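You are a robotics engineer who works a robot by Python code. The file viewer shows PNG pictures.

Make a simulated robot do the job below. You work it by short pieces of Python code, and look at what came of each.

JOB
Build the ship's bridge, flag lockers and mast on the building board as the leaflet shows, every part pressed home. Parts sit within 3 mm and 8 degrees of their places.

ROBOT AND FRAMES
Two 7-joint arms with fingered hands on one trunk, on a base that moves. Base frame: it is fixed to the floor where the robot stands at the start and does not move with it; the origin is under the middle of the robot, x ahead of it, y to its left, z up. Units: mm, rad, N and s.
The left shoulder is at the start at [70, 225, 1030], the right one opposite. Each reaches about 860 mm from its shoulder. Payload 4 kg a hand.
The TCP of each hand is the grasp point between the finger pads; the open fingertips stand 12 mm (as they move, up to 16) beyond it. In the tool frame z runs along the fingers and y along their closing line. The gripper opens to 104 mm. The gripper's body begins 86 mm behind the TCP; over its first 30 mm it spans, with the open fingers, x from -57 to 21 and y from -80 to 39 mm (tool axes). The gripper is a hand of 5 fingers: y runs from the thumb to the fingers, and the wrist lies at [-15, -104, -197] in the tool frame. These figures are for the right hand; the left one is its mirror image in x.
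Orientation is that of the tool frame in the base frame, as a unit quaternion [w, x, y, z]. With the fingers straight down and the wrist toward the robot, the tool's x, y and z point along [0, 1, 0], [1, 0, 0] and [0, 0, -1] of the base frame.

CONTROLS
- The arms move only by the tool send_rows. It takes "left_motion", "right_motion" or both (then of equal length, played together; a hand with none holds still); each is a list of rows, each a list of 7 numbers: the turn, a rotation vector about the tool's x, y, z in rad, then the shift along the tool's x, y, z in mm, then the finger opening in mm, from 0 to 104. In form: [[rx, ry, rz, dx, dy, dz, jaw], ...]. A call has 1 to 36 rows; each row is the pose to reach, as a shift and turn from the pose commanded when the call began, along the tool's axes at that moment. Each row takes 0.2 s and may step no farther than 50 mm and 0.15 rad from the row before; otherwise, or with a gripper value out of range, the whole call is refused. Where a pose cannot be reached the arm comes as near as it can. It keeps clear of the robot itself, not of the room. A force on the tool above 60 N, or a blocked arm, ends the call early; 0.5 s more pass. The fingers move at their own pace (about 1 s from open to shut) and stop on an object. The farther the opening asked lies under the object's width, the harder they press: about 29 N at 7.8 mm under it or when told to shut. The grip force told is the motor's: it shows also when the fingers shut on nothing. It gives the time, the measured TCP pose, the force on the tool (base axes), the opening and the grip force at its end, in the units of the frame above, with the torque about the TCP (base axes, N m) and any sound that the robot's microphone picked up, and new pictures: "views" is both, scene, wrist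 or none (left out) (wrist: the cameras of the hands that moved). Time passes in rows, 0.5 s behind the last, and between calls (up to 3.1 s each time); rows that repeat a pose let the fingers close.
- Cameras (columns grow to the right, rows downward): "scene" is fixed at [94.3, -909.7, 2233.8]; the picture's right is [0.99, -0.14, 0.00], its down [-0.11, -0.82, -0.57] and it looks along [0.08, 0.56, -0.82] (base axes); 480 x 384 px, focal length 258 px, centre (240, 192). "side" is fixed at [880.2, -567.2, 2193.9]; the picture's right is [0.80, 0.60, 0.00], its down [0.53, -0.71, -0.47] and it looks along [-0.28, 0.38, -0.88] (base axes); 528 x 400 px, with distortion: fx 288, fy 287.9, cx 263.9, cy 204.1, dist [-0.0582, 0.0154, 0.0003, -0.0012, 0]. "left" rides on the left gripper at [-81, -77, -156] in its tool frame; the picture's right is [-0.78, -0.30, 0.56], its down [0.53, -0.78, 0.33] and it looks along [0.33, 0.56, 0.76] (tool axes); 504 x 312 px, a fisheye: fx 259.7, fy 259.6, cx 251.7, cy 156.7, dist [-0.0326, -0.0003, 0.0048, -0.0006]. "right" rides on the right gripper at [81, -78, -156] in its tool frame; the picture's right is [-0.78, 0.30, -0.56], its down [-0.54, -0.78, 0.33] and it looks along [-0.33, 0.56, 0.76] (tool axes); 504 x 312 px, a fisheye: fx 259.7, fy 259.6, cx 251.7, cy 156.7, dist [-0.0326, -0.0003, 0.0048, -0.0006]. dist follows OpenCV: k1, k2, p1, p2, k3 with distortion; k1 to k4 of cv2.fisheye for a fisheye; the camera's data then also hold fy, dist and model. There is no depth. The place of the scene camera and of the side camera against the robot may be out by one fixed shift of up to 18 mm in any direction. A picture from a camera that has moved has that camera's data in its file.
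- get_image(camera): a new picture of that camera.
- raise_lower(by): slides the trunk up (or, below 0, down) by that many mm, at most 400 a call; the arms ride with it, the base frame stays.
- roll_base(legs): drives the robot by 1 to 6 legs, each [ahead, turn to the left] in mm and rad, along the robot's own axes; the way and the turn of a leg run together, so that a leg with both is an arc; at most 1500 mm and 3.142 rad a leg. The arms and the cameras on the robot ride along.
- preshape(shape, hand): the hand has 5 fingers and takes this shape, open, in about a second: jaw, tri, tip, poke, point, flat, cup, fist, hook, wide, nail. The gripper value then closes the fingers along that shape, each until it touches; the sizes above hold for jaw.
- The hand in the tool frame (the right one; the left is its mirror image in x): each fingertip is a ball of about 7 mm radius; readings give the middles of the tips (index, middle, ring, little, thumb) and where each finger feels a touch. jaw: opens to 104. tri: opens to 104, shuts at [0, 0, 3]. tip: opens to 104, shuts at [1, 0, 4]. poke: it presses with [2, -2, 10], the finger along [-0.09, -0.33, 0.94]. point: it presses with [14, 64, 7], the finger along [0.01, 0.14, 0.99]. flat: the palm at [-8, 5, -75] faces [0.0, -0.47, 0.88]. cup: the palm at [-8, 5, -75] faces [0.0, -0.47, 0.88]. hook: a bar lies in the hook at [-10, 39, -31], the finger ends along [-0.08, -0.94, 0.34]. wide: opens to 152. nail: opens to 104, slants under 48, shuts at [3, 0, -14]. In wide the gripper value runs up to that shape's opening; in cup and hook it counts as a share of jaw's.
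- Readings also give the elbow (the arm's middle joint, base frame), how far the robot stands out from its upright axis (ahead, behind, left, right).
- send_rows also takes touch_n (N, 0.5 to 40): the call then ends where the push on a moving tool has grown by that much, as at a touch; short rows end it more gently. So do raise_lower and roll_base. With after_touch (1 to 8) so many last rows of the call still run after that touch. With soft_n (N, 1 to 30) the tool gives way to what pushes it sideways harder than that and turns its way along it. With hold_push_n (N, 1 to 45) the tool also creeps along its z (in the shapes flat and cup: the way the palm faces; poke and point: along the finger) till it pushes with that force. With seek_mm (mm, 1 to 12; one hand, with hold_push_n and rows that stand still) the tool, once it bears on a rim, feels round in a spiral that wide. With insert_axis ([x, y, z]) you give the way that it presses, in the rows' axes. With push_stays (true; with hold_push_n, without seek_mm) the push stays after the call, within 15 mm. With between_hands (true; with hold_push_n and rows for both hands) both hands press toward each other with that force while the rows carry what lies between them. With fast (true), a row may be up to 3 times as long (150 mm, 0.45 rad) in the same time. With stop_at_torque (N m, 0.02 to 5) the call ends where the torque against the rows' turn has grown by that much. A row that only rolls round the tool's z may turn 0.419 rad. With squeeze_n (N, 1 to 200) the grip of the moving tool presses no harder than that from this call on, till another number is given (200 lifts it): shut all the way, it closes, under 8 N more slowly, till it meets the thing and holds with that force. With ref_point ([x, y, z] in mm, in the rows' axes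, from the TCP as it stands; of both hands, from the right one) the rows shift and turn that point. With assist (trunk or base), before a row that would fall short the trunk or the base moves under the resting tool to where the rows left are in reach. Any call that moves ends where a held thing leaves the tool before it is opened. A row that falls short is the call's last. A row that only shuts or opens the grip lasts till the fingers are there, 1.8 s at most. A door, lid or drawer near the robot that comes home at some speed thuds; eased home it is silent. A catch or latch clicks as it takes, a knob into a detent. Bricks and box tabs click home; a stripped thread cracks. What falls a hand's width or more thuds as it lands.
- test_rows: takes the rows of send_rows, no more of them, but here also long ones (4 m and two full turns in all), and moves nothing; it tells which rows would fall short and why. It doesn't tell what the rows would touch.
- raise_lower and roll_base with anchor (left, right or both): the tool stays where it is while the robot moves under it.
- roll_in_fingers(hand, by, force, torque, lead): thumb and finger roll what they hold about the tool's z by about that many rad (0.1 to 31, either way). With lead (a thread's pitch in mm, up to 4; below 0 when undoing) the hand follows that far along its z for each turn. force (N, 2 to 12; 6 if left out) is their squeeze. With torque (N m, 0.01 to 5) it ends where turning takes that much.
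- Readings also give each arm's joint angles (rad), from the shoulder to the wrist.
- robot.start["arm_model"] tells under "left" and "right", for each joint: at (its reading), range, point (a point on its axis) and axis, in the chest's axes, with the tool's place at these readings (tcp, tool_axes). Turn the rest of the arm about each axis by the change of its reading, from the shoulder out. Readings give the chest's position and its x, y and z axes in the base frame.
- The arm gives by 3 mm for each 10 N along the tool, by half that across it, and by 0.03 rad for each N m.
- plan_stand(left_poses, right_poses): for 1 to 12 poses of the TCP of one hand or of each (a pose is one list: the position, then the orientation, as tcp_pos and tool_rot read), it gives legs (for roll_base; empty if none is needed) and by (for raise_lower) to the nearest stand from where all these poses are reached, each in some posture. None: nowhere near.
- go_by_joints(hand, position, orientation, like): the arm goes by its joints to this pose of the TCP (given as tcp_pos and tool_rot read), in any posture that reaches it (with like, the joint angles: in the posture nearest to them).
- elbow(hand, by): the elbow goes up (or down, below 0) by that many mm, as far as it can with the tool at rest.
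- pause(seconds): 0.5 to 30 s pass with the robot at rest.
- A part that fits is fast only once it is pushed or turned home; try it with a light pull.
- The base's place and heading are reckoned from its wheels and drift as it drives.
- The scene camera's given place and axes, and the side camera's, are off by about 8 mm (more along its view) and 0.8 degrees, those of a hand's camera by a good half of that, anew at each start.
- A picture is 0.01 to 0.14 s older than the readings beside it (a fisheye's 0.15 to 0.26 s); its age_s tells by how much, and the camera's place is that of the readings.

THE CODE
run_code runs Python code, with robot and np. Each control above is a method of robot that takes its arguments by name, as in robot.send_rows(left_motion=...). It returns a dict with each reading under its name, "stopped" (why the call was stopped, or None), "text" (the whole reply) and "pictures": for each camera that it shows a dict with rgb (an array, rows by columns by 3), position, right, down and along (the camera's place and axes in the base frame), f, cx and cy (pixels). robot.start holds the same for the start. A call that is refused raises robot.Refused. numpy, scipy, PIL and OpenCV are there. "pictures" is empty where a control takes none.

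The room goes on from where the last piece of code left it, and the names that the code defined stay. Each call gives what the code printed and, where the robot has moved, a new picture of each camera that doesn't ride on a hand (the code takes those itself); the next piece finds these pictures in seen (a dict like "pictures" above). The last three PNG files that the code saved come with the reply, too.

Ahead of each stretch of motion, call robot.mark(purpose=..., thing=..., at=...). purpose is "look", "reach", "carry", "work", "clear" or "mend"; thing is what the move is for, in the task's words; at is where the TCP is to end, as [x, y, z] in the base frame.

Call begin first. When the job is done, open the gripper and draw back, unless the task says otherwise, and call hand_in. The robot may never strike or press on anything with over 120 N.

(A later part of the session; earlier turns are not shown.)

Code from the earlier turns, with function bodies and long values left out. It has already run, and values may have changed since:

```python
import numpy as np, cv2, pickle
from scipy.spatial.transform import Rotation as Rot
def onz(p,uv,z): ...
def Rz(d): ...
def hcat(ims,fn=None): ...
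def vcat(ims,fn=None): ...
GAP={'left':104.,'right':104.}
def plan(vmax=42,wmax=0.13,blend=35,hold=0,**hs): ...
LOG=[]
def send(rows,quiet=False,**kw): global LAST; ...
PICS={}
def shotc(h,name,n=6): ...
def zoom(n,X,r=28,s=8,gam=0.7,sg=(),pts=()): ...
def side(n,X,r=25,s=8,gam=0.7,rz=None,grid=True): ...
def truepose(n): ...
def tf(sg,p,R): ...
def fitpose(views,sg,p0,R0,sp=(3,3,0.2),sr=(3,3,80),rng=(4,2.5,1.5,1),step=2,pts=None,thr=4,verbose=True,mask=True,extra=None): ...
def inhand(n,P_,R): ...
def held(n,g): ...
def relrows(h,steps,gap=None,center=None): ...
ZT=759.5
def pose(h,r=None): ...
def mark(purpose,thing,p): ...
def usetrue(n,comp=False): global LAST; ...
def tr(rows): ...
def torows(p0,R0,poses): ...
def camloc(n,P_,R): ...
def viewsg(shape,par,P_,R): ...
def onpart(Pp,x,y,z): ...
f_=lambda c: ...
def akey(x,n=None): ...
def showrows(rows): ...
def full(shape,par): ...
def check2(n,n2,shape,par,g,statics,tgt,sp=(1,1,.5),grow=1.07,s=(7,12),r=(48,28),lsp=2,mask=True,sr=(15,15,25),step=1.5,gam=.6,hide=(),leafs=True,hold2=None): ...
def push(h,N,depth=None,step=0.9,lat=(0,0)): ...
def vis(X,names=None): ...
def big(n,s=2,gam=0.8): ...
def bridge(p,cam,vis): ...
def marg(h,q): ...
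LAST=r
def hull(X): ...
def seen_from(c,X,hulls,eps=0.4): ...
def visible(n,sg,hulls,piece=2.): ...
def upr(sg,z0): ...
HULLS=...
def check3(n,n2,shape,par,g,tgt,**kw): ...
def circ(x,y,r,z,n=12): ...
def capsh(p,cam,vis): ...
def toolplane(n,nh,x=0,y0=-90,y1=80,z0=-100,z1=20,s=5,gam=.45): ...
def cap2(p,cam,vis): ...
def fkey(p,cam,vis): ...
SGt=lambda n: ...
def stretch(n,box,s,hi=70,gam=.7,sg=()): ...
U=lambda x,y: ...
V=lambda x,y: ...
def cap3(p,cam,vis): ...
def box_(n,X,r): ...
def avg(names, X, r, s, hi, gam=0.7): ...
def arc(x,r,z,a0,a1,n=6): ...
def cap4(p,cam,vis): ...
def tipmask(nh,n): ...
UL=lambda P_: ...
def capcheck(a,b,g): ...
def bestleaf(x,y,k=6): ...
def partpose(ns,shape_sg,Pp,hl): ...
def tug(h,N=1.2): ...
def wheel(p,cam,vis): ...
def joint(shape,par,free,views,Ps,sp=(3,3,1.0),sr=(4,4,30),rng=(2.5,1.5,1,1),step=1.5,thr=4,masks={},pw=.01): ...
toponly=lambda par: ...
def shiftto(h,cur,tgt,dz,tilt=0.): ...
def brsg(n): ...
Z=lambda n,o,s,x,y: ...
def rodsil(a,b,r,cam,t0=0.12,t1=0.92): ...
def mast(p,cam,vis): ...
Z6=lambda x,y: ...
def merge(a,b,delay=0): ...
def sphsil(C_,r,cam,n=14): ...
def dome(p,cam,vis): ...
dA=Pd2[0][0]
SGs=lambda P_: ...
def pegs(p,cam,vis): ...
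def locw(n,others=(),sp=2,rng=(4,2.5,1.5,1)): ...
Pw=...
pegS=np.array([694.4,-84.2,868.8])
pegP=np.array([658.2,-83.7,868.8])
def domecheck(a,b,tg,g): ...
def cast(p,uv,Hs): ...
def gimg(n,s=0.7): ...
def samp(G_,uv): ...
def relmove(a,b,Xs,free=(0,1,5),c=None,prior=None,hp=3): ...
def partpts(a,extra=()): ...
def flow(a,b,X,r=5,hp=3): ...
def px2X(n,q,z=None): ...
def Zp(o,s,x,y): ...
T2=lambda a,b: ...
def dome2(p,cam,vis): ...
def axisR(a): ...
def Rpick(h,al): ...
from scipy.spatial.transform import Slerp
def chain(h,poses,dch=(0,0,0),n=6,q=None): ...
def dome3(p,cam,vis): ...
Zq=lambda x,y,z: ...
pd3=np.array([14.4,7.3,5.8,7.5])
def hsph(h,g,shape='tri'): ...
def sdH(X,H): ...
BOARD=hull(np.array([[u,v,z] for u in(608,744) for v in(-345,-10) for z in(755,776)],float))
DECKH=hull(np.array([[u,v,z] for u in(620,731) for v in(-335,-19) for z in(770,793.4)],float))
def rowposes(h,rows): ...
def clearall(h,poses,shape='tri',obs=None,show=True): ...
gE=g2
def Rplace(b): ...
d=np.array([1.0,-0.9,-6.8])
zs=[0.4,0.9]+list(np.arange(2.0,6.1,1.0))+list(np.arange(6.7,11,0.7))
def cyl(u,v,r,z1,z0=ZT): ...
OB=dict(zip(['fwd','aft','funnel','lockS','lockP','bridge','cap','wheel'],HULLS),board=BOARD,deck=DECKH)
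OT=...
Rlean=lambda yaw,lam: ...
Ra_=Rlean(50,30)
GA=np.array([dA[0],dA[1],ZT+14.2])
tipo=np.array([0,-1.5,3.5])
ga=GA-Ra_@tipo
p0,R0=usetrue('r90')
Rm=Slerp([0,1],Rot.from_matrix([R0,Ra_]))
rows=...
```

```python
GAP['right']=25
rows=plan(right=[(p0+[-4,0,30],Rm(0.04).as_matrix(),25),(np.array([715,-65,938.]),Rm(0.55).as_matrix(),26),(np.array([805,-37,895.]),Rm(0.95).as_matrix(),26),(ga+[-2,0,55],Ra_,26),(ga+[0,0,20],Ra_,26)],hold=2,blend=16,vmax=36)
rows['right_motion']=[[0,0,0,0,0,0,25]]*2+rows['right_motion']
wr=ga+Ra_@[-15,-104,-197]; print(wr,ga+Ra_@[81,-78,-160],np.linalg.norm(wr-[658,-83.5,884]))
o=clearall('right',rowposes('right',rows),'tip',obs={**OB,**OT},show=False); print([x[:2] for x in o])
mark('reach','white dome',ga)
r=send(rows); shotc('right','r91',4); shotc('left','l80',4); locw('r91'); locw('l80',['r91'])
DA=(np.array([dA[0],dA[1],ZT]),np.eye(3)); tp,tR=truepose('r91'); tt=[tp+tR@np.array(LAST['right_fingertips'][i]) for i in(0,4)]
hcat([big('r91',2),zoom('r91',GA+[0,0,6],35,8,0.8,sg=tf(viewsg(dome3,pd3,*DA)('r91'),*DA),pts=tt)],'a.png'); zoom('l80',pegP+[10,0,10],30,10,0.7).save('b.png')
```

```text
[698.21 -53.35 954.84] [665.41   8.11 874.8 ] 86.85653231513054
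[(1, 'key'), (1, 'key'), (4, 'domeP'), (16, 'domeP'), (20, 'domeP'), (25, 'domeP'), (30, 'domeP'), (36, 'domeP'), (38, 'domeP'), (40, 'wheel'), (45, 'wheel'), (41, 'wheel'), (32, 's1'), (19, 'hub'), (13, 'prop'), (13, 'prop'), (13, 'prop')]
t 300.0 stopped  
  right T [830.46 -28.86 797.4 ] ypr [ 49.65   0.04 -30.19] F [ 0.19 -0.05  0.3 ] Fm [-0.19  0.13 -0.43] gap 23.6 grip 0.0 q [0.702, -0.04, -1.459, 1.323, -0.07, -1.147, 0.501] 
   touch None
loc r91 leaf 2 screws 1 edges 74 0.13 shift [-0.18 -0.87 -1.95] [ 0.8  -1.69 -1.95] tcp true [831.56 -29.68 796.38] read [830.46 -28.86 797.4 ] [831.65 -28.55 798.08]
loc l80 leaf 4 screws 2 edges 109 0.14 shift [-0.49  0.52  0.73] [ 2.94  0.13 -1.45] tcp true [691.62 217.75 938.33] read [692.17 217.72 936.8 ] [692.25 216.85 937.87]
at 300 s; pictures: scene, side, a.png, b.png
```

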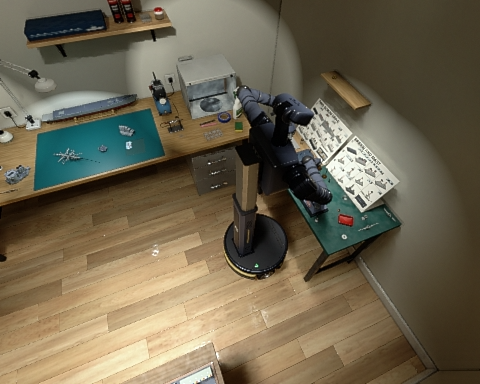

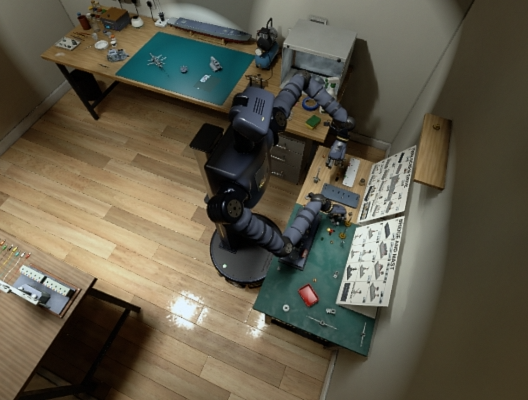

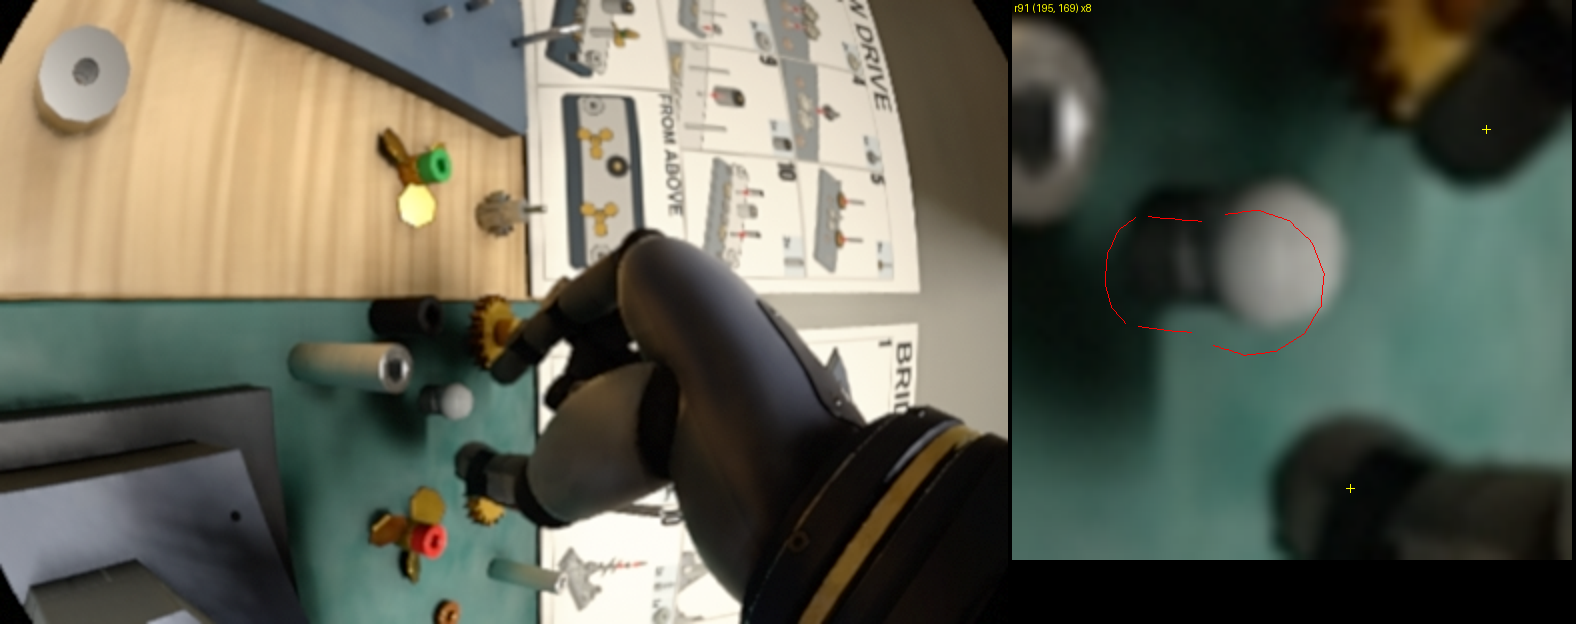

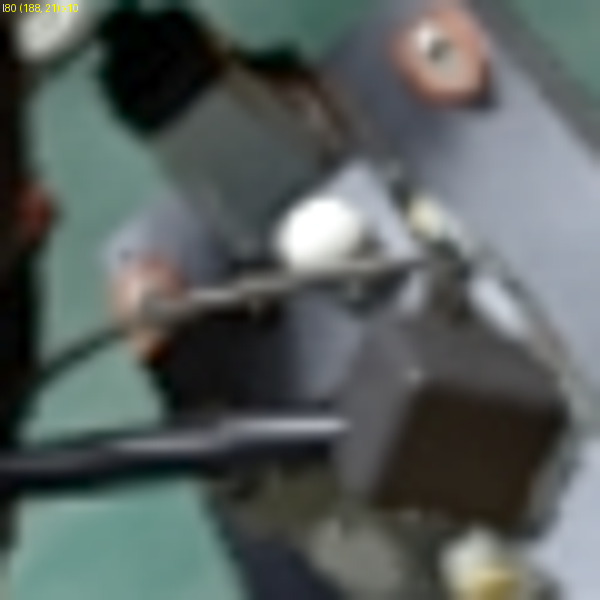

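```python
pd3=np.array([14.4,7.2,6.0,7.5]); SGb=lambda P_:(lambda n:np.array(sphsil(np.array([0,0,pd3[0]]),pd3[1],camloc(n,*P_))))
D1=(np.array([834,-29,ZT]),np.eye(3))
for vs in (['r91'],['r82'],['r76'],['l22'],['r7']):
    Pp=fitpose(vs,SGb(D1),*(D1 if vs[0]=='r91' else DA),sp=(3,3,0.1),sr=(1,1,1),rng=(3,2,1,1),step=.8,mask=False,thr=3,verbose=False); print(vs,Pp[0])
    if vs[0]=='r91': D1=Pp
Pp=fitpose(['r91','r82','r76','l22','r7'],SGb(D1),*D1,sp=(3,3,3),sr=(1,1,1),rng=(3,2,1,1),step=.8,mask=False,thr=3)
hcat([zoom('r91',GA,20,12,0.6,sg=tf(viewsg(dome3,pd3,*P_)('r91'),*P_)) for P_ in(D1,Pp)],'a.png')
```

```text
['r91'] [835.09 -28.71 759.49]
['r82'] [835.87 -28.65 759.5 ]
['r76'] [835.92 -28.62 759.5 ]
['l22'] [832.16 -30.92 759.5 ]
['r7'] [832.57 -31.24 759.49]
pose [836.73 -29.03 758.35] ypr [-90.   0.  -0.] d [ 1.64 -0.32 -1.15  0.    0.   -0.  ] sd [0.34 0.09 0.31 1.   1.   1.  ] [(36, 0.2), (28, 0.16), (28, 0.17), (17, 0.48), (11, 0.47)]
at 300 s; pictures: a.png
```

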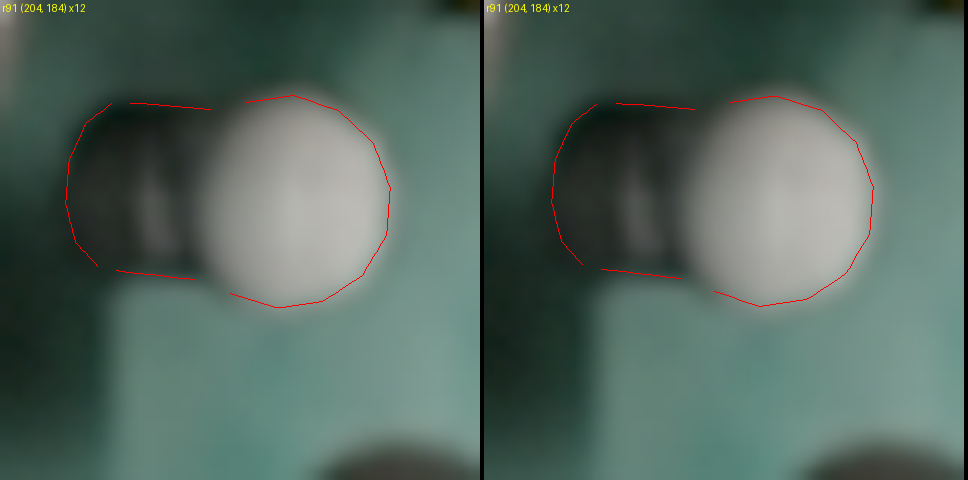

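```python
DA=(np.array([835.5,-28.7,ZT]),np.eye(3)); GA=DA[0]+[0,0,14.2]; tipo=np.array([-0.1,-1.6,3.3]); ga=GA-Ra_@tipo
mark('reach','white dome',ga)
p0,R0=usetrue('r91')
r=send({'right_motion':torows(p0,R0,[(ga+[0,0,z],Ra_,24) for z in(16,9,4,1,0,0,0)])}); GAP['right']=24
shotc('right','r92',4); locw('r92'); print(LAST['right_fingertips'])
Pp=fitpose(['r92'],SGb(DA),*DA,sp=(3,3,0.1),sr=(1,1,1),rng=(3,2,1,1),step=.8,mask=False,thr=3)
g_=inhand('r92',*Pp); bt=g_[0]+g_[1][:,2]*14.4; print('ball in hand',bt,'shift',truepose('r92')[1]@(bt-tipo))
tp,tR=truepose('r92'); tt=[tp+tR@np.array(LAST['right_fingertips'][i]) for i in(0,4)]
zoom('r92',GA,35,9,0.6,sg=tf(viewsg(dome3,pd3,*Pp)('r92'),*Pp),pts=tt).save('a.png')
```

```text
true r91 [831.56 -29.68 796.38] [ 49.68  -0.08 -30.14]
t 301.6 stopped  
  right T [836.28 -27.65 777.4 ] ypr [ 50.17  -0.05 -30.14] F [-0.61 -0.35 -0.8 ] Fm [ 0.01 -0.07 -0.07] gap 22.4 grip 0.0 q [0.73, -0.056, -1.524, 1.237, -0.054, -1.077, 0.562] 
   touch None
loc r92 leaf 2 screws 1 edges 63 0.13 shift [-0.93 -0.88 -1.56] [ 0.96 -3.39 -1.1 ] tcp true [837.12 -28.11 775.45] read [836.28 -27.65 777.4 ] [837.77 -27.12 776.46]
[[0.3, 19.3, 4.4], [-8.1, -4.1, -47.4], [-25.0, -6.9, -54.9], [-36.1, -8.9, -62.2], [-0.2, -20.4, 3.6]]
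pose [835.11 -29.18 759.5 ] ypr [-90.   0.   0.] d [-0.39 -0.48 -0.    0.   -0.    0.  ] sd [0.28 0.12 0.1  1.   1.   1.  ] [(35, 0.18)]
ball in hand [ 1.52 -2.11  0.91] shift [-2.34  1.27  1.25]
at 302 s; pictures: scene, side, a.png
```

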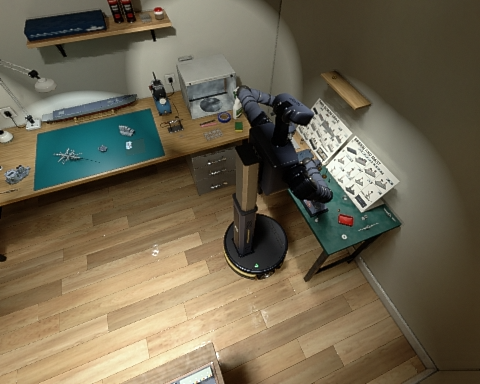

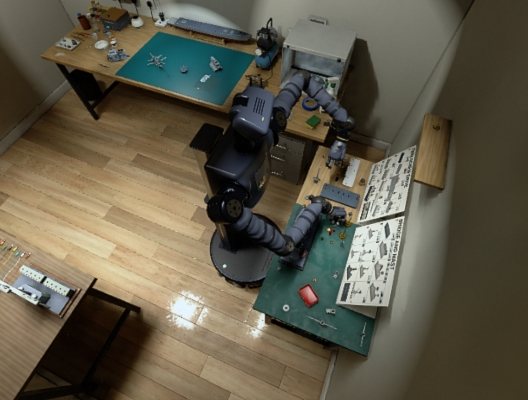

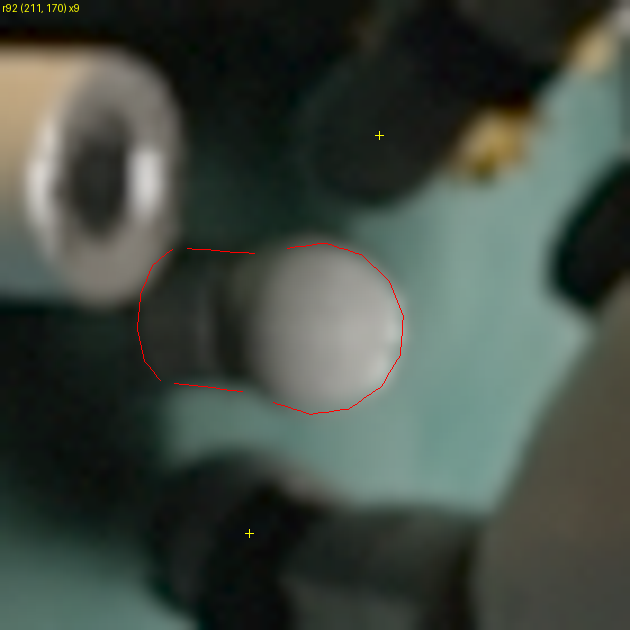

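```python
d=[-1.3,0.7,0.6]
r=send(relrows('right',[(d,None,24),(d,None,0),(d,None,0),(d,None,0)]),squeeze_n=7); GAP['right']=0
shotc('right','r93',4); locw('r93'); print(LAST['right_fingertips'])
Pp=fitpose(['r93'],viewsg(dome3,pd3,*Pp),*Pp,sp=(2,2,0.1),sr=(50,50,1),rng=(2,1.5,1),step=.8,mask=False,thr=3)
gF=inhand('r93',*Pp); print('ball in hand',gF[0]+gF[1][:,2]*14.4,'axis',gF[1][:,2])
tp,tR=truepose('r93'); tt=[tp+tR@np.array(LAST['right_fingertips'][i]) for i in(0,4)]
hcat([zoom('r93',GA,30,10,0.5,sg=tf(viewsg(dome3,pd3,*Pp)('r93'),*Pp),pts=tt),zoom('r93',GA,30,10,0.5)],'a.png')
```

```text
t 303.4 stopped  
  right T [834.32 -27.63 777.1 ] ypr [ 50.17  -0.05 -30.14] F [-0.66  1.01 -0.2 ] Fm [-0.02 -0.12  0.05] gap 8.3 grip 7.1 q [0.726, -0.054, -1.525, 1.244, -0.056, -1.08, 0.564] 
   touch [[0.1, 6.1, 3.8], None, None, None, [-0.1, -7.0, 3.5]]
loc r93 leaf 2 screws 1 edges 63 0.11 shift [-0.83  1.05 -1.48] [ 2.46 -2.77  0.38] tcp true [834.79 -27.93 775.3 ] read [834.32 -27.63 777.1 ] [835.36 -29.26 776.41]
[[1.1, 10.7, 4.1], [-7.7, -4.2, -55.6], [-24.9, -6.7, -63.5], [-35.8, -6.5, -68.2], [0.1, -14.1, 3.0]]
pose [834.93 -29.93 759.49] ypr [-90.     0.48  -0.13] d [-0.18 -0.75 -0.01  8.36  2.31  0.  ] sd [ 0.5   0.22  0.1  26.74 37.34  1.  ] [(35, 0.4)]
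ball in hand [-0.58 -1.52  1.96] axis [-0.51 -0.   -0.86]
at 303 s; pictures: scene, side, a.png
```

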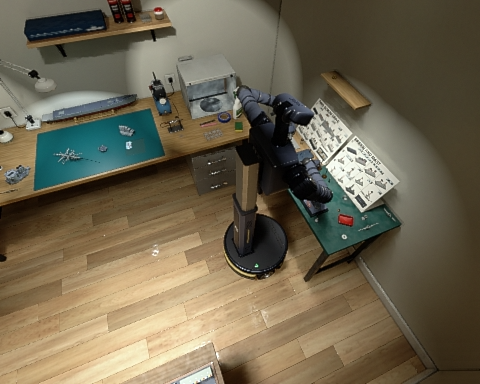

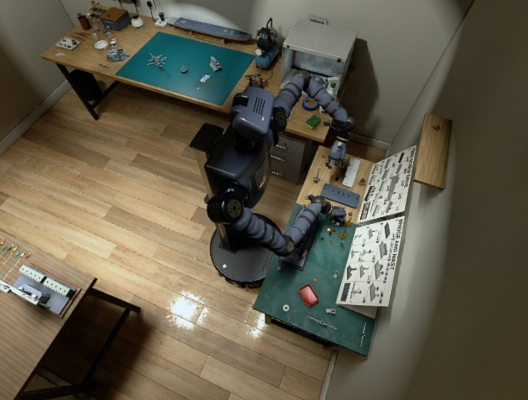

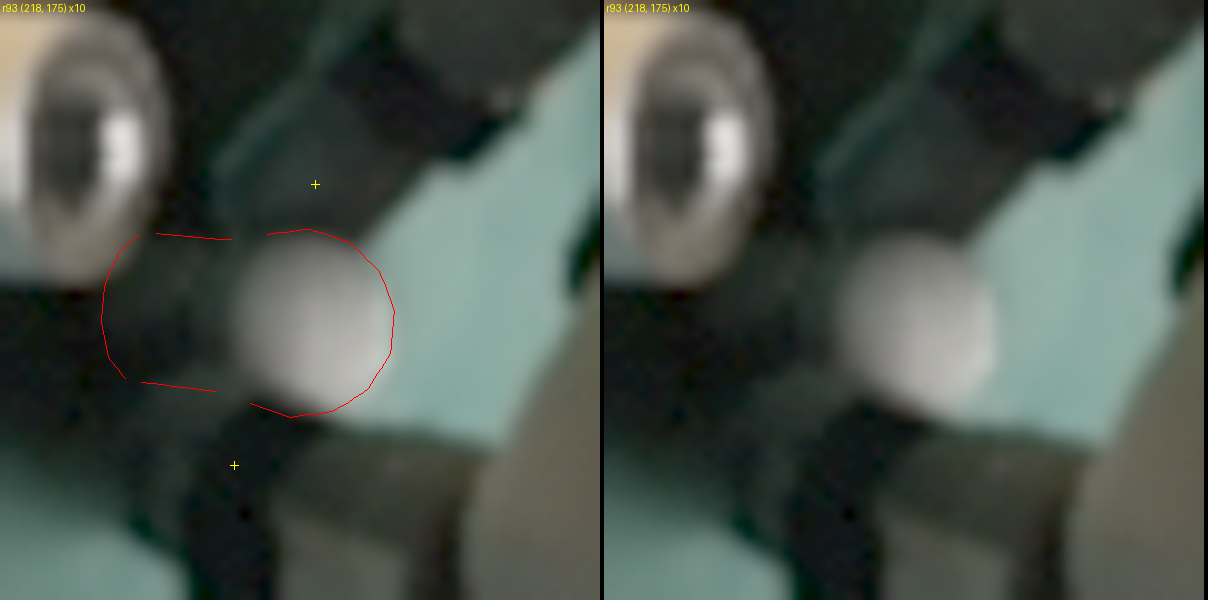

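```python
a_=onz(PICS['r84'],Zp((106,77),12,183,638-508),873.6); b_=onz(PICS['r84'],Zp((167,103),12,528-340,634-508),873.6); print(a_,b_,b_-a_)
pegP=np.array([658.3,-83.6,869.3]); pegS=pegP+(b_-a_); print(pegS)
aF=gF[1][:,2]; gF=(np.array([-1.0,-1.1,2.9])-aF*14.4,gF[1])
Rs=Rlean(80,30); Rs=axisR(Rs@aF).T@Rs; hp=pegS+[0,0,14]-Rs@gF[0]
p0,R0=pose('right'); Rm=Slerp([0,1],Rot.from_matrix([R0,Rs]))
rows=plan(right=[(p0+[0,0,50],R0,0),(np.array([800,-45,895.]),Rm(0.25).as_matrix(),0),(hp+[22,3,22],Rm(0.92).as_matrix(),0),(hp,Rs,0)],hold=2,blend=25,vmax=32)
clearall('right',rowposes('right',rows)+[(hp-[0,0,14],Rs,8),(hp-[0,0,14],Rs,24)],'tip',obs={**OB,**OT}); ok=tr(rows)
```

```text
[657.79 -82.79 873.6 ] [693.86 -82.9  873.6 ] [36.06 -0.11  0.  ]
[694.36 -83.71 869.3 ]
[834. -28. 793.] [ 0.39 -0.32 -0.86] 0 (15, 'prop', [0, -13, 3])
[834. -28. 820.] [ 0.39 -0.32 -0.86] 0 (22, 's1', [-28, 22, -37])
[824. -33. 847.] [ 0.4  -0.31 -0.86] 0 (35, 's1', [-10, 30, -34])
[812. -39. 872.] [ 0.41 -0.29 -0.86] 0 (43, 'wheel', [1, -37, -60])
[796. -46. 895.] [ 0.43 -0.26 -0.86] 0 (45, 'wheel', [1, -32, -36])
[771. -56. 904.] [ 0.45 -0.22 -0.86] 0 (39, 'wheel', [0, -25, -17])
[745. -67. 912.] [ 0.48 -0.17 -0.86] 0 (31, 'wheel', [0, -13, 3])
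[719. -77. 919.] [ 0.49 -0.12 -0.86] 0 (31, 'key', [0, -13, 3])
[701. -81. 909.] [ 0.5  -0.1  -0.86] 0 (20, 'domeP', [0, -21, -10])
[692. -82. 900.] [ 0.5  -0.09 -0.86] 0 (12, 'key', [0, -13, 3])
[692. -82. 900.] [ 0.5  -0.09 -0.86] 0 (12, 'key', [0, -13, 3])
[692. -82. 900.] [ 0.5  -0.09 -0.86] 0 (12, 'key', [0, -13, 3])
[692. -82. 886.] [ 0.5  -0.09 -0.86] 8 (2, 'key', [0, -13, 3])
[692. -82. 886.] [ 0.5  -0.09 -0.86] 24 (-2, 'key', [0, -21, 3])
12 rows; every row is in reach
at 303 s; pictures: scene, side
```

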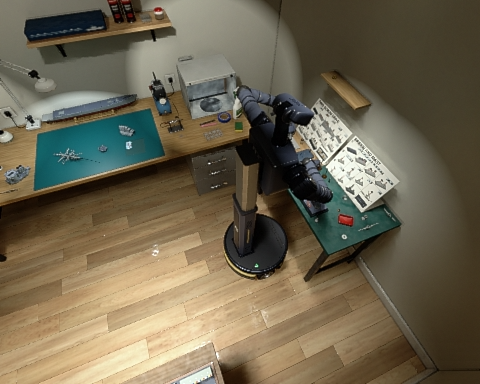

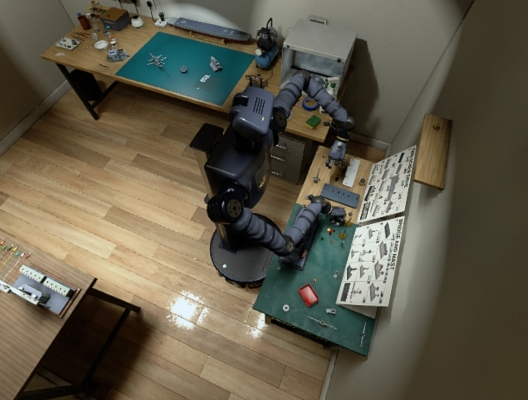

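```python
Rs=Rlean(90,30); Rs=axisR(Rs@aF).T@Rs; hp=pegS+[0,0,13]-Rs@gF[0]; Rm=Slerp([0,1],Rot.from_matrix([R0,Rs]))
rows=plan(right=[(p0+[0,0,50],R0,0),(np.array([800,-45,895.]),Rm(0.3).as_matrix(),0),(hp+[22,3,22],Rm(0.92).as_matrix(),0),(hp,Rs,0)],hold=2,blend=25,vmax=32)
print([x[:2] for x in clearall('right',rowposes('right',rows)+[(hp-[0,0,13],Rs,8),(hp-[0,0,13],Rs,24)],'tip',obs={**OB,**OT},show=False)])
assert tr(rows)
mark('carry','white dome',hp-[0,0,13])
r=send(rows); shotc('right','r94',4); shotc('left','l81',4); locw('r94'); locw('l81',['r94'])
H_=held('r94',gF); print('held',H_[0]-pegS,H_[1][:,2])
Pq=fitpose(['r94'],viewsg(dome3,pd3,*H_),*H_,sp=(1,1,.5),sr=(80,80,10),rng=(1.5,1,1),step=.8,mask=False,thr=3); print(Pq[0]-pegS,Pq[1][:,2],inhand('r94',*Pq)[0],gF[0])
vcat([hcat([side('r94',pegS+[0,0,14],20,15,0.7),side('l81',pegS+[0,0,14],20,15,0.7)]),hcat([zoom(m,pegS+[0,0,14],r_,s_,0.6,sg=tf(viewsg(dome3,pd3,*Pq)(m),*Pq),pts=[pegS+[0,0,4.3]]) for m,r_,s_ in(('r94',30,10),('l81',15,20))])],'a.png')
```

```text
[(15, 'prop'), (22, 's1'), (37, 's1'), (42, 'wheel'), (45, 'wheel'), (40, 'wheel'), (31, 'wheel'), (30, 'key'), (20, 'key'), (11, 'key'), (11, 'key'), (11, 'key'), (3, 'key'), (2, 'key')]
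12 rows; every row is in reach
t 305.9 stopped  
  right T [691.51 -83.75 899.7 ] ypr [ 89.78   0.09 -30.05] F [-0.02  0.32  0.4 ] Fm [-0.17 -0.12 -0.49] gap 8.3 grip 7.3 q [0.871, 0.408, -1.627, 2.152, 0.26, -1.073, 0.11] 
   touch [[-0.7, 6.2, 4.1], None, None, None, [-0.9, -7.8, 3.3]]
loc r94 leaf 3 screws 4 edges 218 0.15 shift [-2.05 -1.05 -0.63] [-2.49 -3.32 -1.36] tcp true [691.12 -82.11 899.02] read [691.51 -83.75 899.7 ] [692.74 -80.6  899.34]
loc l81 leaf 4 screws 2 edges 96 0.15 shift [-0.52  1.1  -0.53] [-0.45  0.29 -1.74] tcp true [691.56 217.76 937.46] read [692.27 217.69 937.  ] [692.27 216.86 937.98]
held [-0.98  0.47 13.33] [0. 0. 1.]
pose [693.63 -83.6  882.37] ypr [-50.41  -0.64   2.8 ] d [  0.25  -0.36  -0.25  23.5  -49.06  -0.18] sd [ 0.51  0.28  0.41 19.96 30.75  9.99] [(61, 0.15)]
[-0.73  0.11 13.07] [-0.04 -0.02  1.  ] [ 6.22 -1.42 15.65] [ 6.31 -1.06 15.31]
at 306 s; pictures: scene, side, a.png
```

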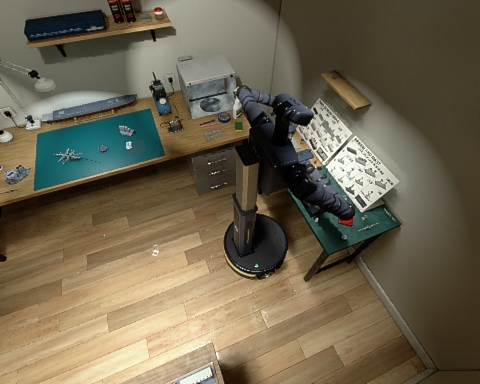

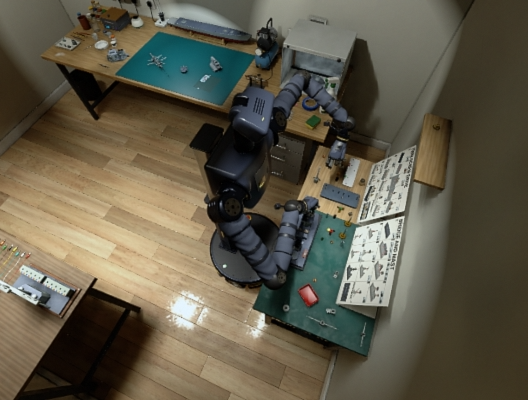

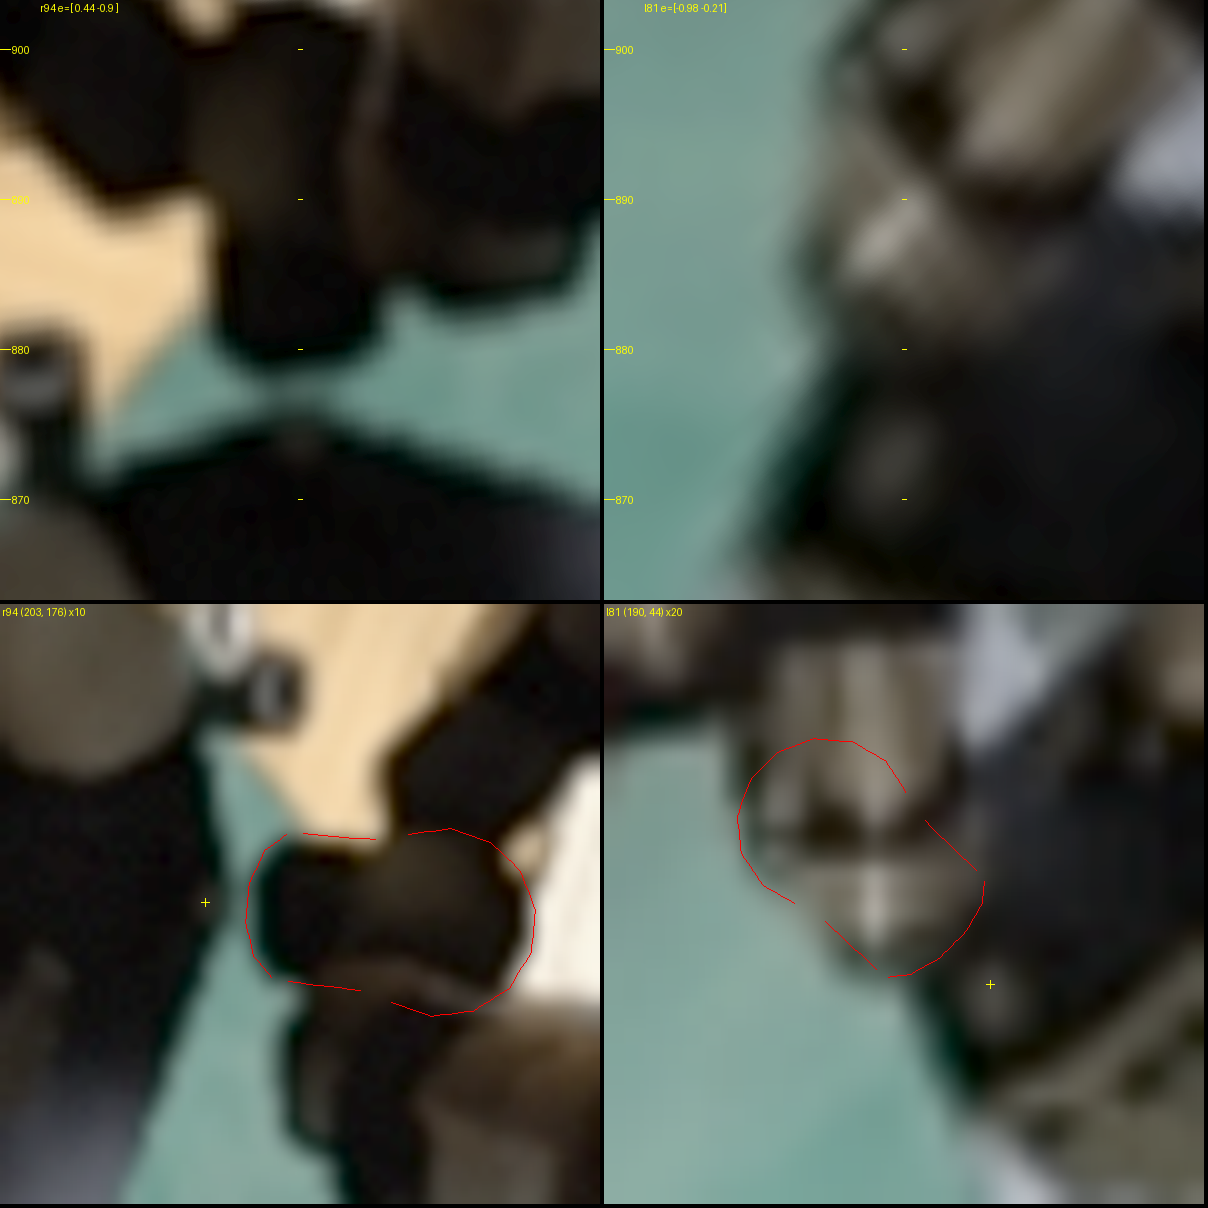

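```python
gF=inhand('r94',*Pq)
d=np.array([0.9,-0.1,-6.8])
r=send(relrows('right',[(d*[1,1,s],None) for s in(.35,.7,1,1,1)]))
shotc('right','r95',4); shotc('left','l82',4); locw('r95'); locw('l82',['r95'])
H_=held('r95',gF); print('held',H_[0]-pegS,H_[1][:,2])
hcat([side('r95',pegS+[0,0,10],20,15,0.45),side('l82',pegS+[0,0,10],20,15,0.5)],'a.png')
```

```text
t 307.0 stopped  
  right T [693.22 -80.9  892.8 ] ypr [ 89.65   0.06 -30.03] F [-0.11  0.34  0.9 ] Fm [ 0.72 -0.49 -0.06] gap 5.2 grip 7.0 q [0.862, 0.405, -1.63, 2.133, 0.25, -1.058, 0.108] 
   touch [[0.3, 6.2, 4.7], None, None, None, [-0.1, -7.8, 2.7]]
loc r95 leaf 1 screws 3 edges 227 0.13 shift [-2.95 -0.61 -0.36] [-1.53 -3.52 -1.18] tcp true [692.2  -81.06 892.53] read [693.22 -80.9  892.8 ] [694.72 -80.12 892.47]
loc l82 leaf 4 screws 2 edges 89 0.11 shift [-0.18  1.23 -0.66] [-0.6   0.35 -2.06] tcp true [691.86 217.86 937.32] read [692.17 217.72 937.  ] [692.28 216.88 937.96]
held [0.37 1.17 6.58] [-0.05 -0.02  1.  ]
at 307 s; pictures: scene, side, a.png
```

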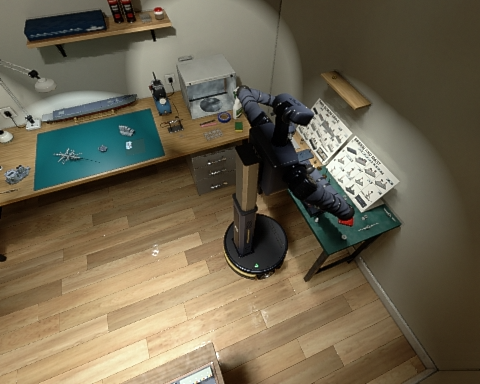

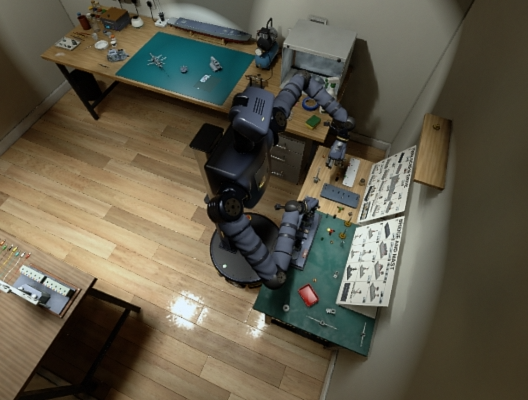

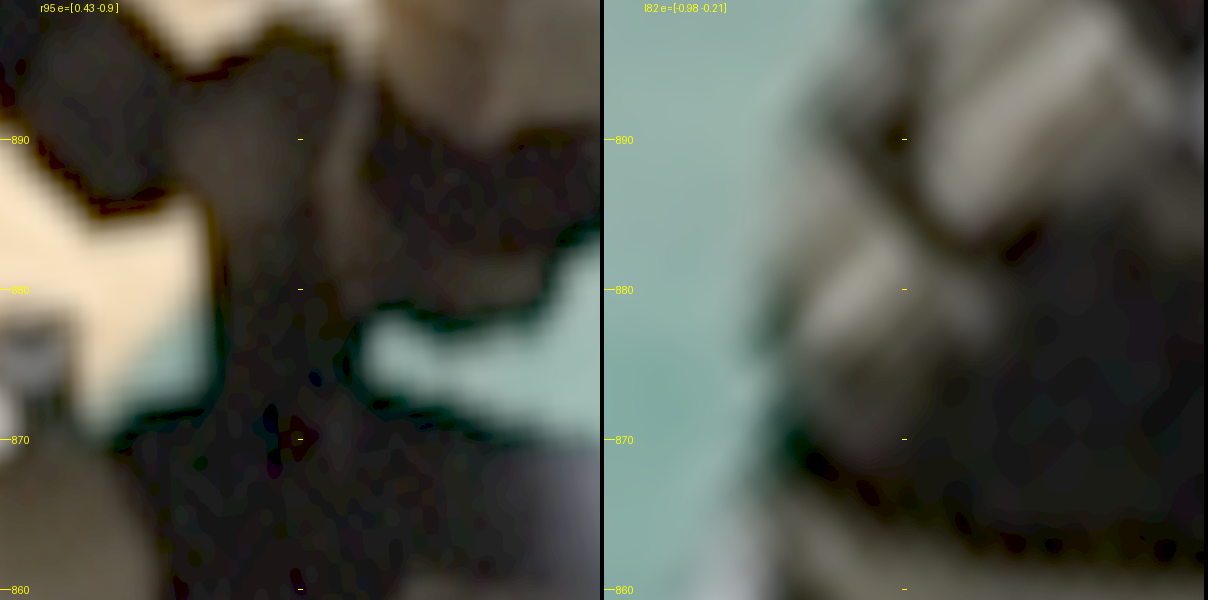

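```python
print(LAST['right_fingertips']); print([l for l in LOG[-2].split('\n') if 'right_fingertips' in l])
Pq=fitpose(['r95'],viewsg(dome3,pd3,*H_),*H_,sp=(1,1,.5),sr=(80,80,10),rng=(1.5,1,1),step=.8,mask=False,thr=3); print(Pq[0]-pegS,Pq[1][:,2],inhand('r95',*Pq)[0],gF[0])
hcat([stretch(n,(210,175,280,245),9,hi=90) for n in('r94','r95')],'a.png')
```

```text
[[0.8, 10.6, 5.6], [-8.1, -1.7, -59.2], [-25.6, -3.5, -64.5], [-37.1, -5.7, -70.8], [1.0, -12.9, 3.2]]
['right_fingertips: [[1.2, 10.1, 4.2], [-8.1, -1.7, -59.2], [-24.9, -5.4, -66.2], [-37.1, -5.7, -70.8], [0.1, -14.1, 3.0]]']
pose [695.03 -82.34 875.84] ypr [-50.66  -3.64   6.83] d [  0.29   0.19  -0.03   2.56 -86.22  -0.27] sd [ 0.58  0.33  0.42 21.46 32.77  9.99] [(35, 0.1)]
[0.66 1.37 6.54] [-0.13 -0.03  0.99] [ 5.98 -1.23 15.83] [ 6.22 -1.42 15.65]
at 307 s; pictures: a.png
```

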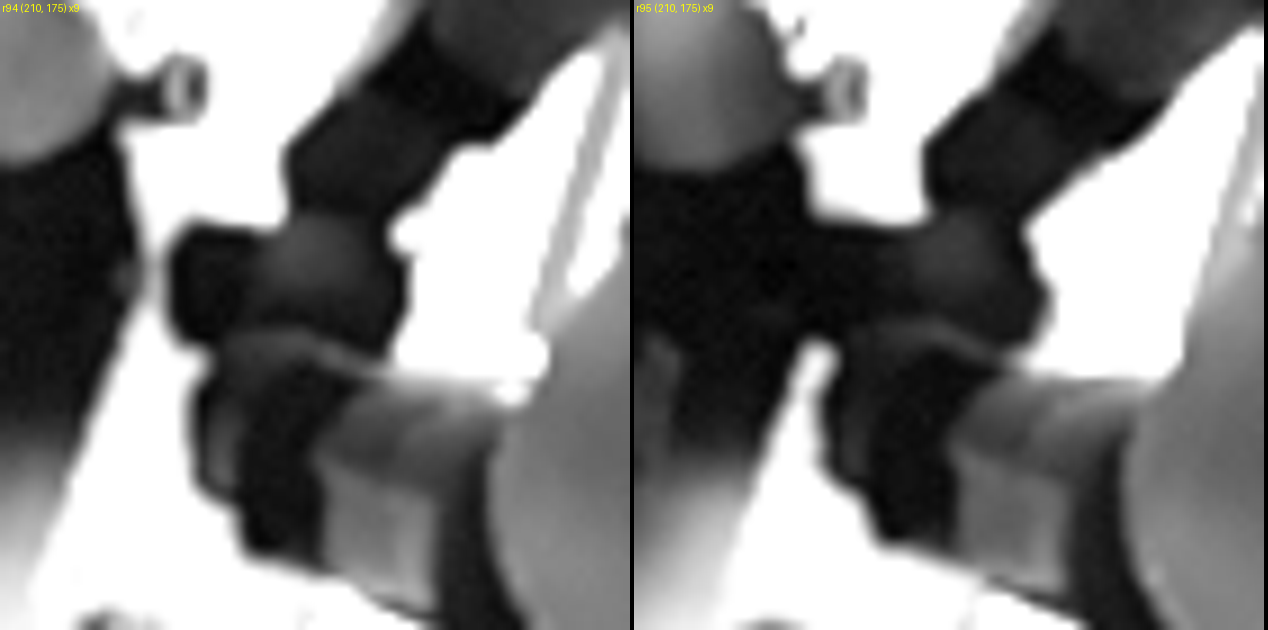

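```python
mark('work','white dome',pose('right')[0]+[0,0,-6.5])
zs=[0.4,0.9]+list(np.arange(2.0,6.1,1.0))+list(np.arange(6.7,11,0.7))
r=send(relrows('right',[([-0.3,-1.15,-z],None) for z in zs]),touch_n=3.8)
shotc('right','r96',4); shotc('left','l83',4); locw('r96'); locw('l83',['r96'])
print(held('r96',gF)[0]-pegS)
hcat([side('r96',pegS+[0,0,10],20,15,0.45),side('l83',pegS+[0,0,10],20,15,0.5)],'a.png')
```

```text
t 308.7 stopped stopped in row 6 (right hand): the force on the tool changed by as much as was asked; the  
  right T [693.32 -81.65 891.6 ] ypr [ 89.65   0.06 -30.03] F [-0.72  0.4   1.4 ] Fm  gap 5.1 grip 6.8 q [0.862, 0.405, -1.63, 2.128, 0.251, -1.054, 0.106] 
   touch [[-0.3, 6.6, 5.1], None, None, None, [0.3, -6.9, 2.8]]
loc r96 leaf 1 screws 3 edges 217 0.12 shift [-2.85 -0.02  0.12] [-3.61 -3.   -2.85] tcp true [693.04 -80.56 890.99] read [693.32 -81.65 891.6 ] [695.38 -79.74 890.7 ]
loc l83 leaf 4 screws 2 edges 95 0.11 shift [-0.35  1.04 -0.25] [ 0.81  0.13 -1.94] tcp true [691.67 217.71 937.63] read [692.15 217.62 936.9 ] [692.2  216.67 937.96]
[1.18 1.64 5.04]
at 309 s; pictures: scene, side, a.png
```

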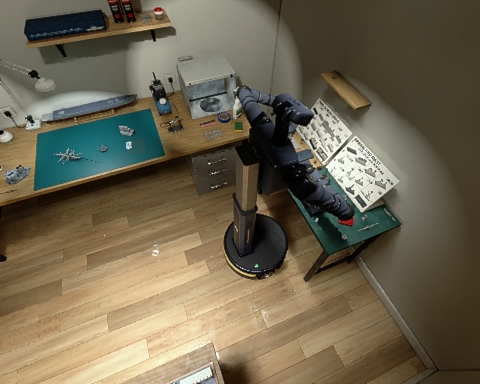

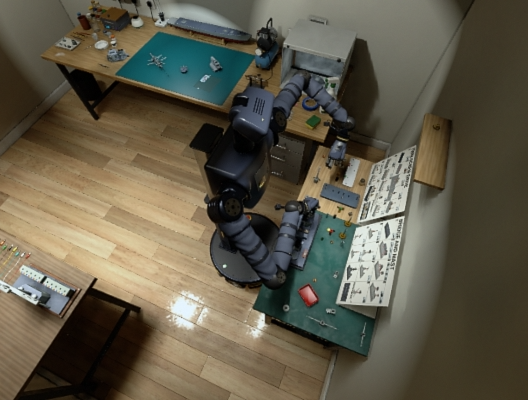

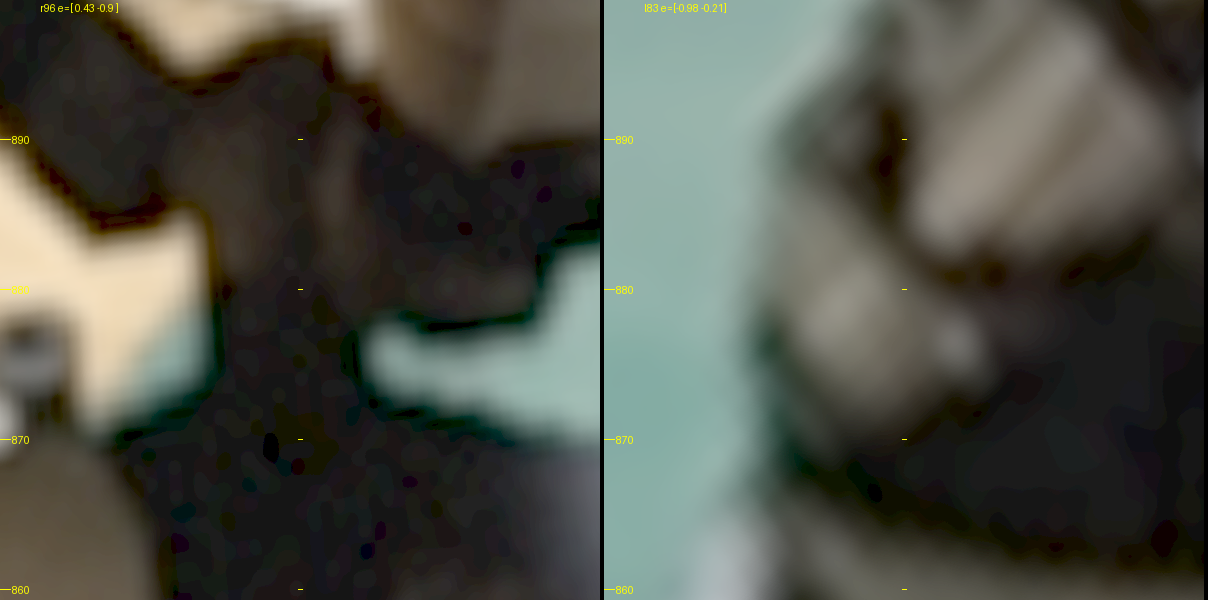

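```python
d=np.array([-1.0,-1.8,0.4])
r=send(relrows('right',[(d*[.5,.5,1],None),(d,None),(d,None),(d,None)]))
shotc('right','r97',4); locw('r97')
H_=held('r97',gF); print('held',H_[0]-pegS)
Pq=fitpose(['r97'],viewsg(dome3,pd3,*H_),*H_,sp=(1,1,.5),sr=(40,40,10),rng=(1.5,1,1),step=.8,mask=False,thr=3); print(Pq[0]-pegS,Pq[1][:,2])
hcat([side(n,pegS+[0,0,10],20,15,0.45) for n in('r96','r97')],'a.png')
```

```text
t 309.7 stopped  
  right T [692.39 -84.3  890.  ] ypr [ 89.65   0.06 -30.03] F [0.27 0.24 0.  ] Fm [-0.15  0.63  0.44] gap 4.7 grip 7.0 q [0.859, 0.415, -1.632, 2.138, 0.246, -1.052, 0.106] 
   touch [[0.2, 7.3, 4.7], None, None, None, [-0.6, -8.0, 2.5]]
loc r97 leaf 1 screws 3 edges 228 0.14 shift [-3.15  0.66 -0.44] [-3.3  -2.17 -0.98] tcp true [691.72 -83.84 890.81] read [692.39 -84.3  890.  ] [694.58 -84.02 891.17]
held [-0.13 -1.63  4.86]
pose [694.14 -85.28 874.12] ypr [-50.53  -1.36   2.72] d [ -0.09   0.06  -0.04 -10.7   -6.89   0.06] sd [ 0.67  0.39  0.39 22.72 33.4  10.  ] [(36, 0.18)]
[-0.22 -1.57  4.82] [-0.05 -0.01  1.  ]
at 310 s; pictures: scene, side, a.png
```

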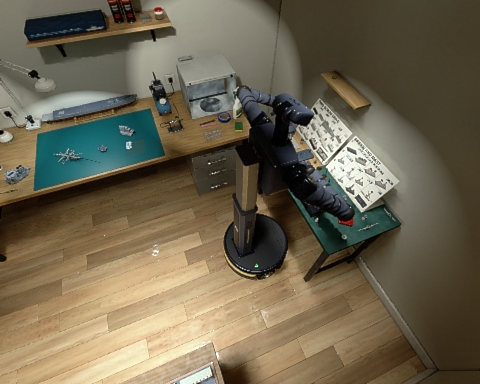

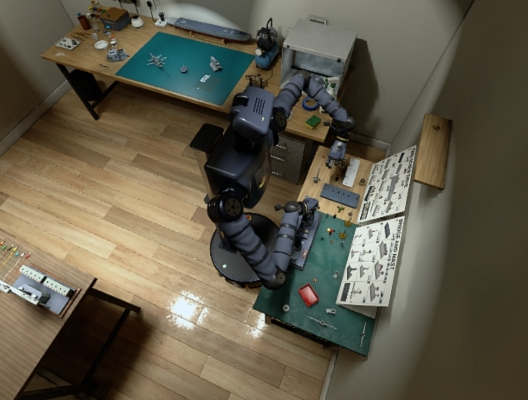

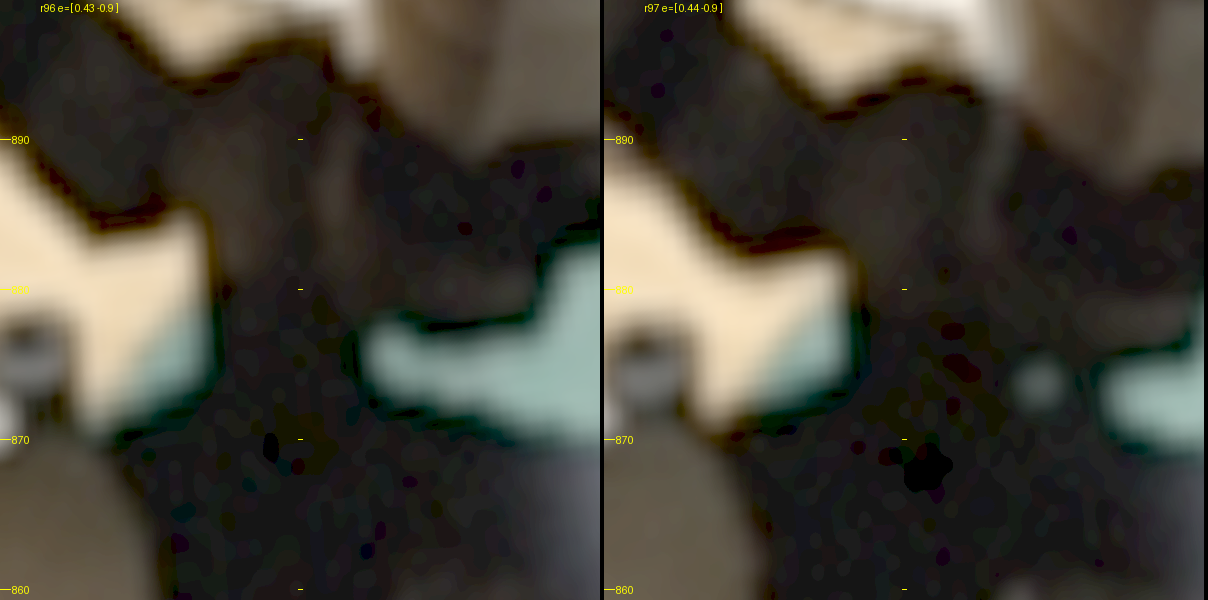

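```python
zs=[-0.3,-0.3,0,0.6]+list(np.arange(1.4,4.7,0.8))+list(np.arange(5.3,9.5,0.7))
r=send(relrows('right',[([0.1,1.5,-z],None) for z in zs]),touch_n=3.8)
shotc('right','r98',4); locw('r98')
H_=held('r98',gF); print('held',H_[0]-pegS)
hcat([side(n,pegS+[0,0,10],20,15,0.45) for n in('r97','r98')],'a.png')
```

```text
t 313.0 stopped stopped in row 14 (right hand): the force on the tool changed by as much as was asked; the HEARD snap
  right T [692.29 -83.55 887.6 ] ypr [ 89.65   0.06 -30.03] F [-0.52 -0.38  0.7 ] Fm  gap 4.8 grip 6.9 q [0.85, 0.412, -1.634, 2.124, 0.239, -1.042, 0.105] 
   touch [[0.1, 6.2, 4.9], None, None, None, [0.4, -8.4, 3.1]]
loc r98 leaf 1 screws 3 edges 225 0.12 shift [-1.75  0.56 -0.33] [-1.29 -2.98 -0.48] tcp true [691.56 -82.3  886.05] read [692.29 -83.55 887.6 ] [692.99 -82.65 886.02]
held [-0.3  -0.06  0.1 ]
at 313 s; pictures: scene, side, a.png
```

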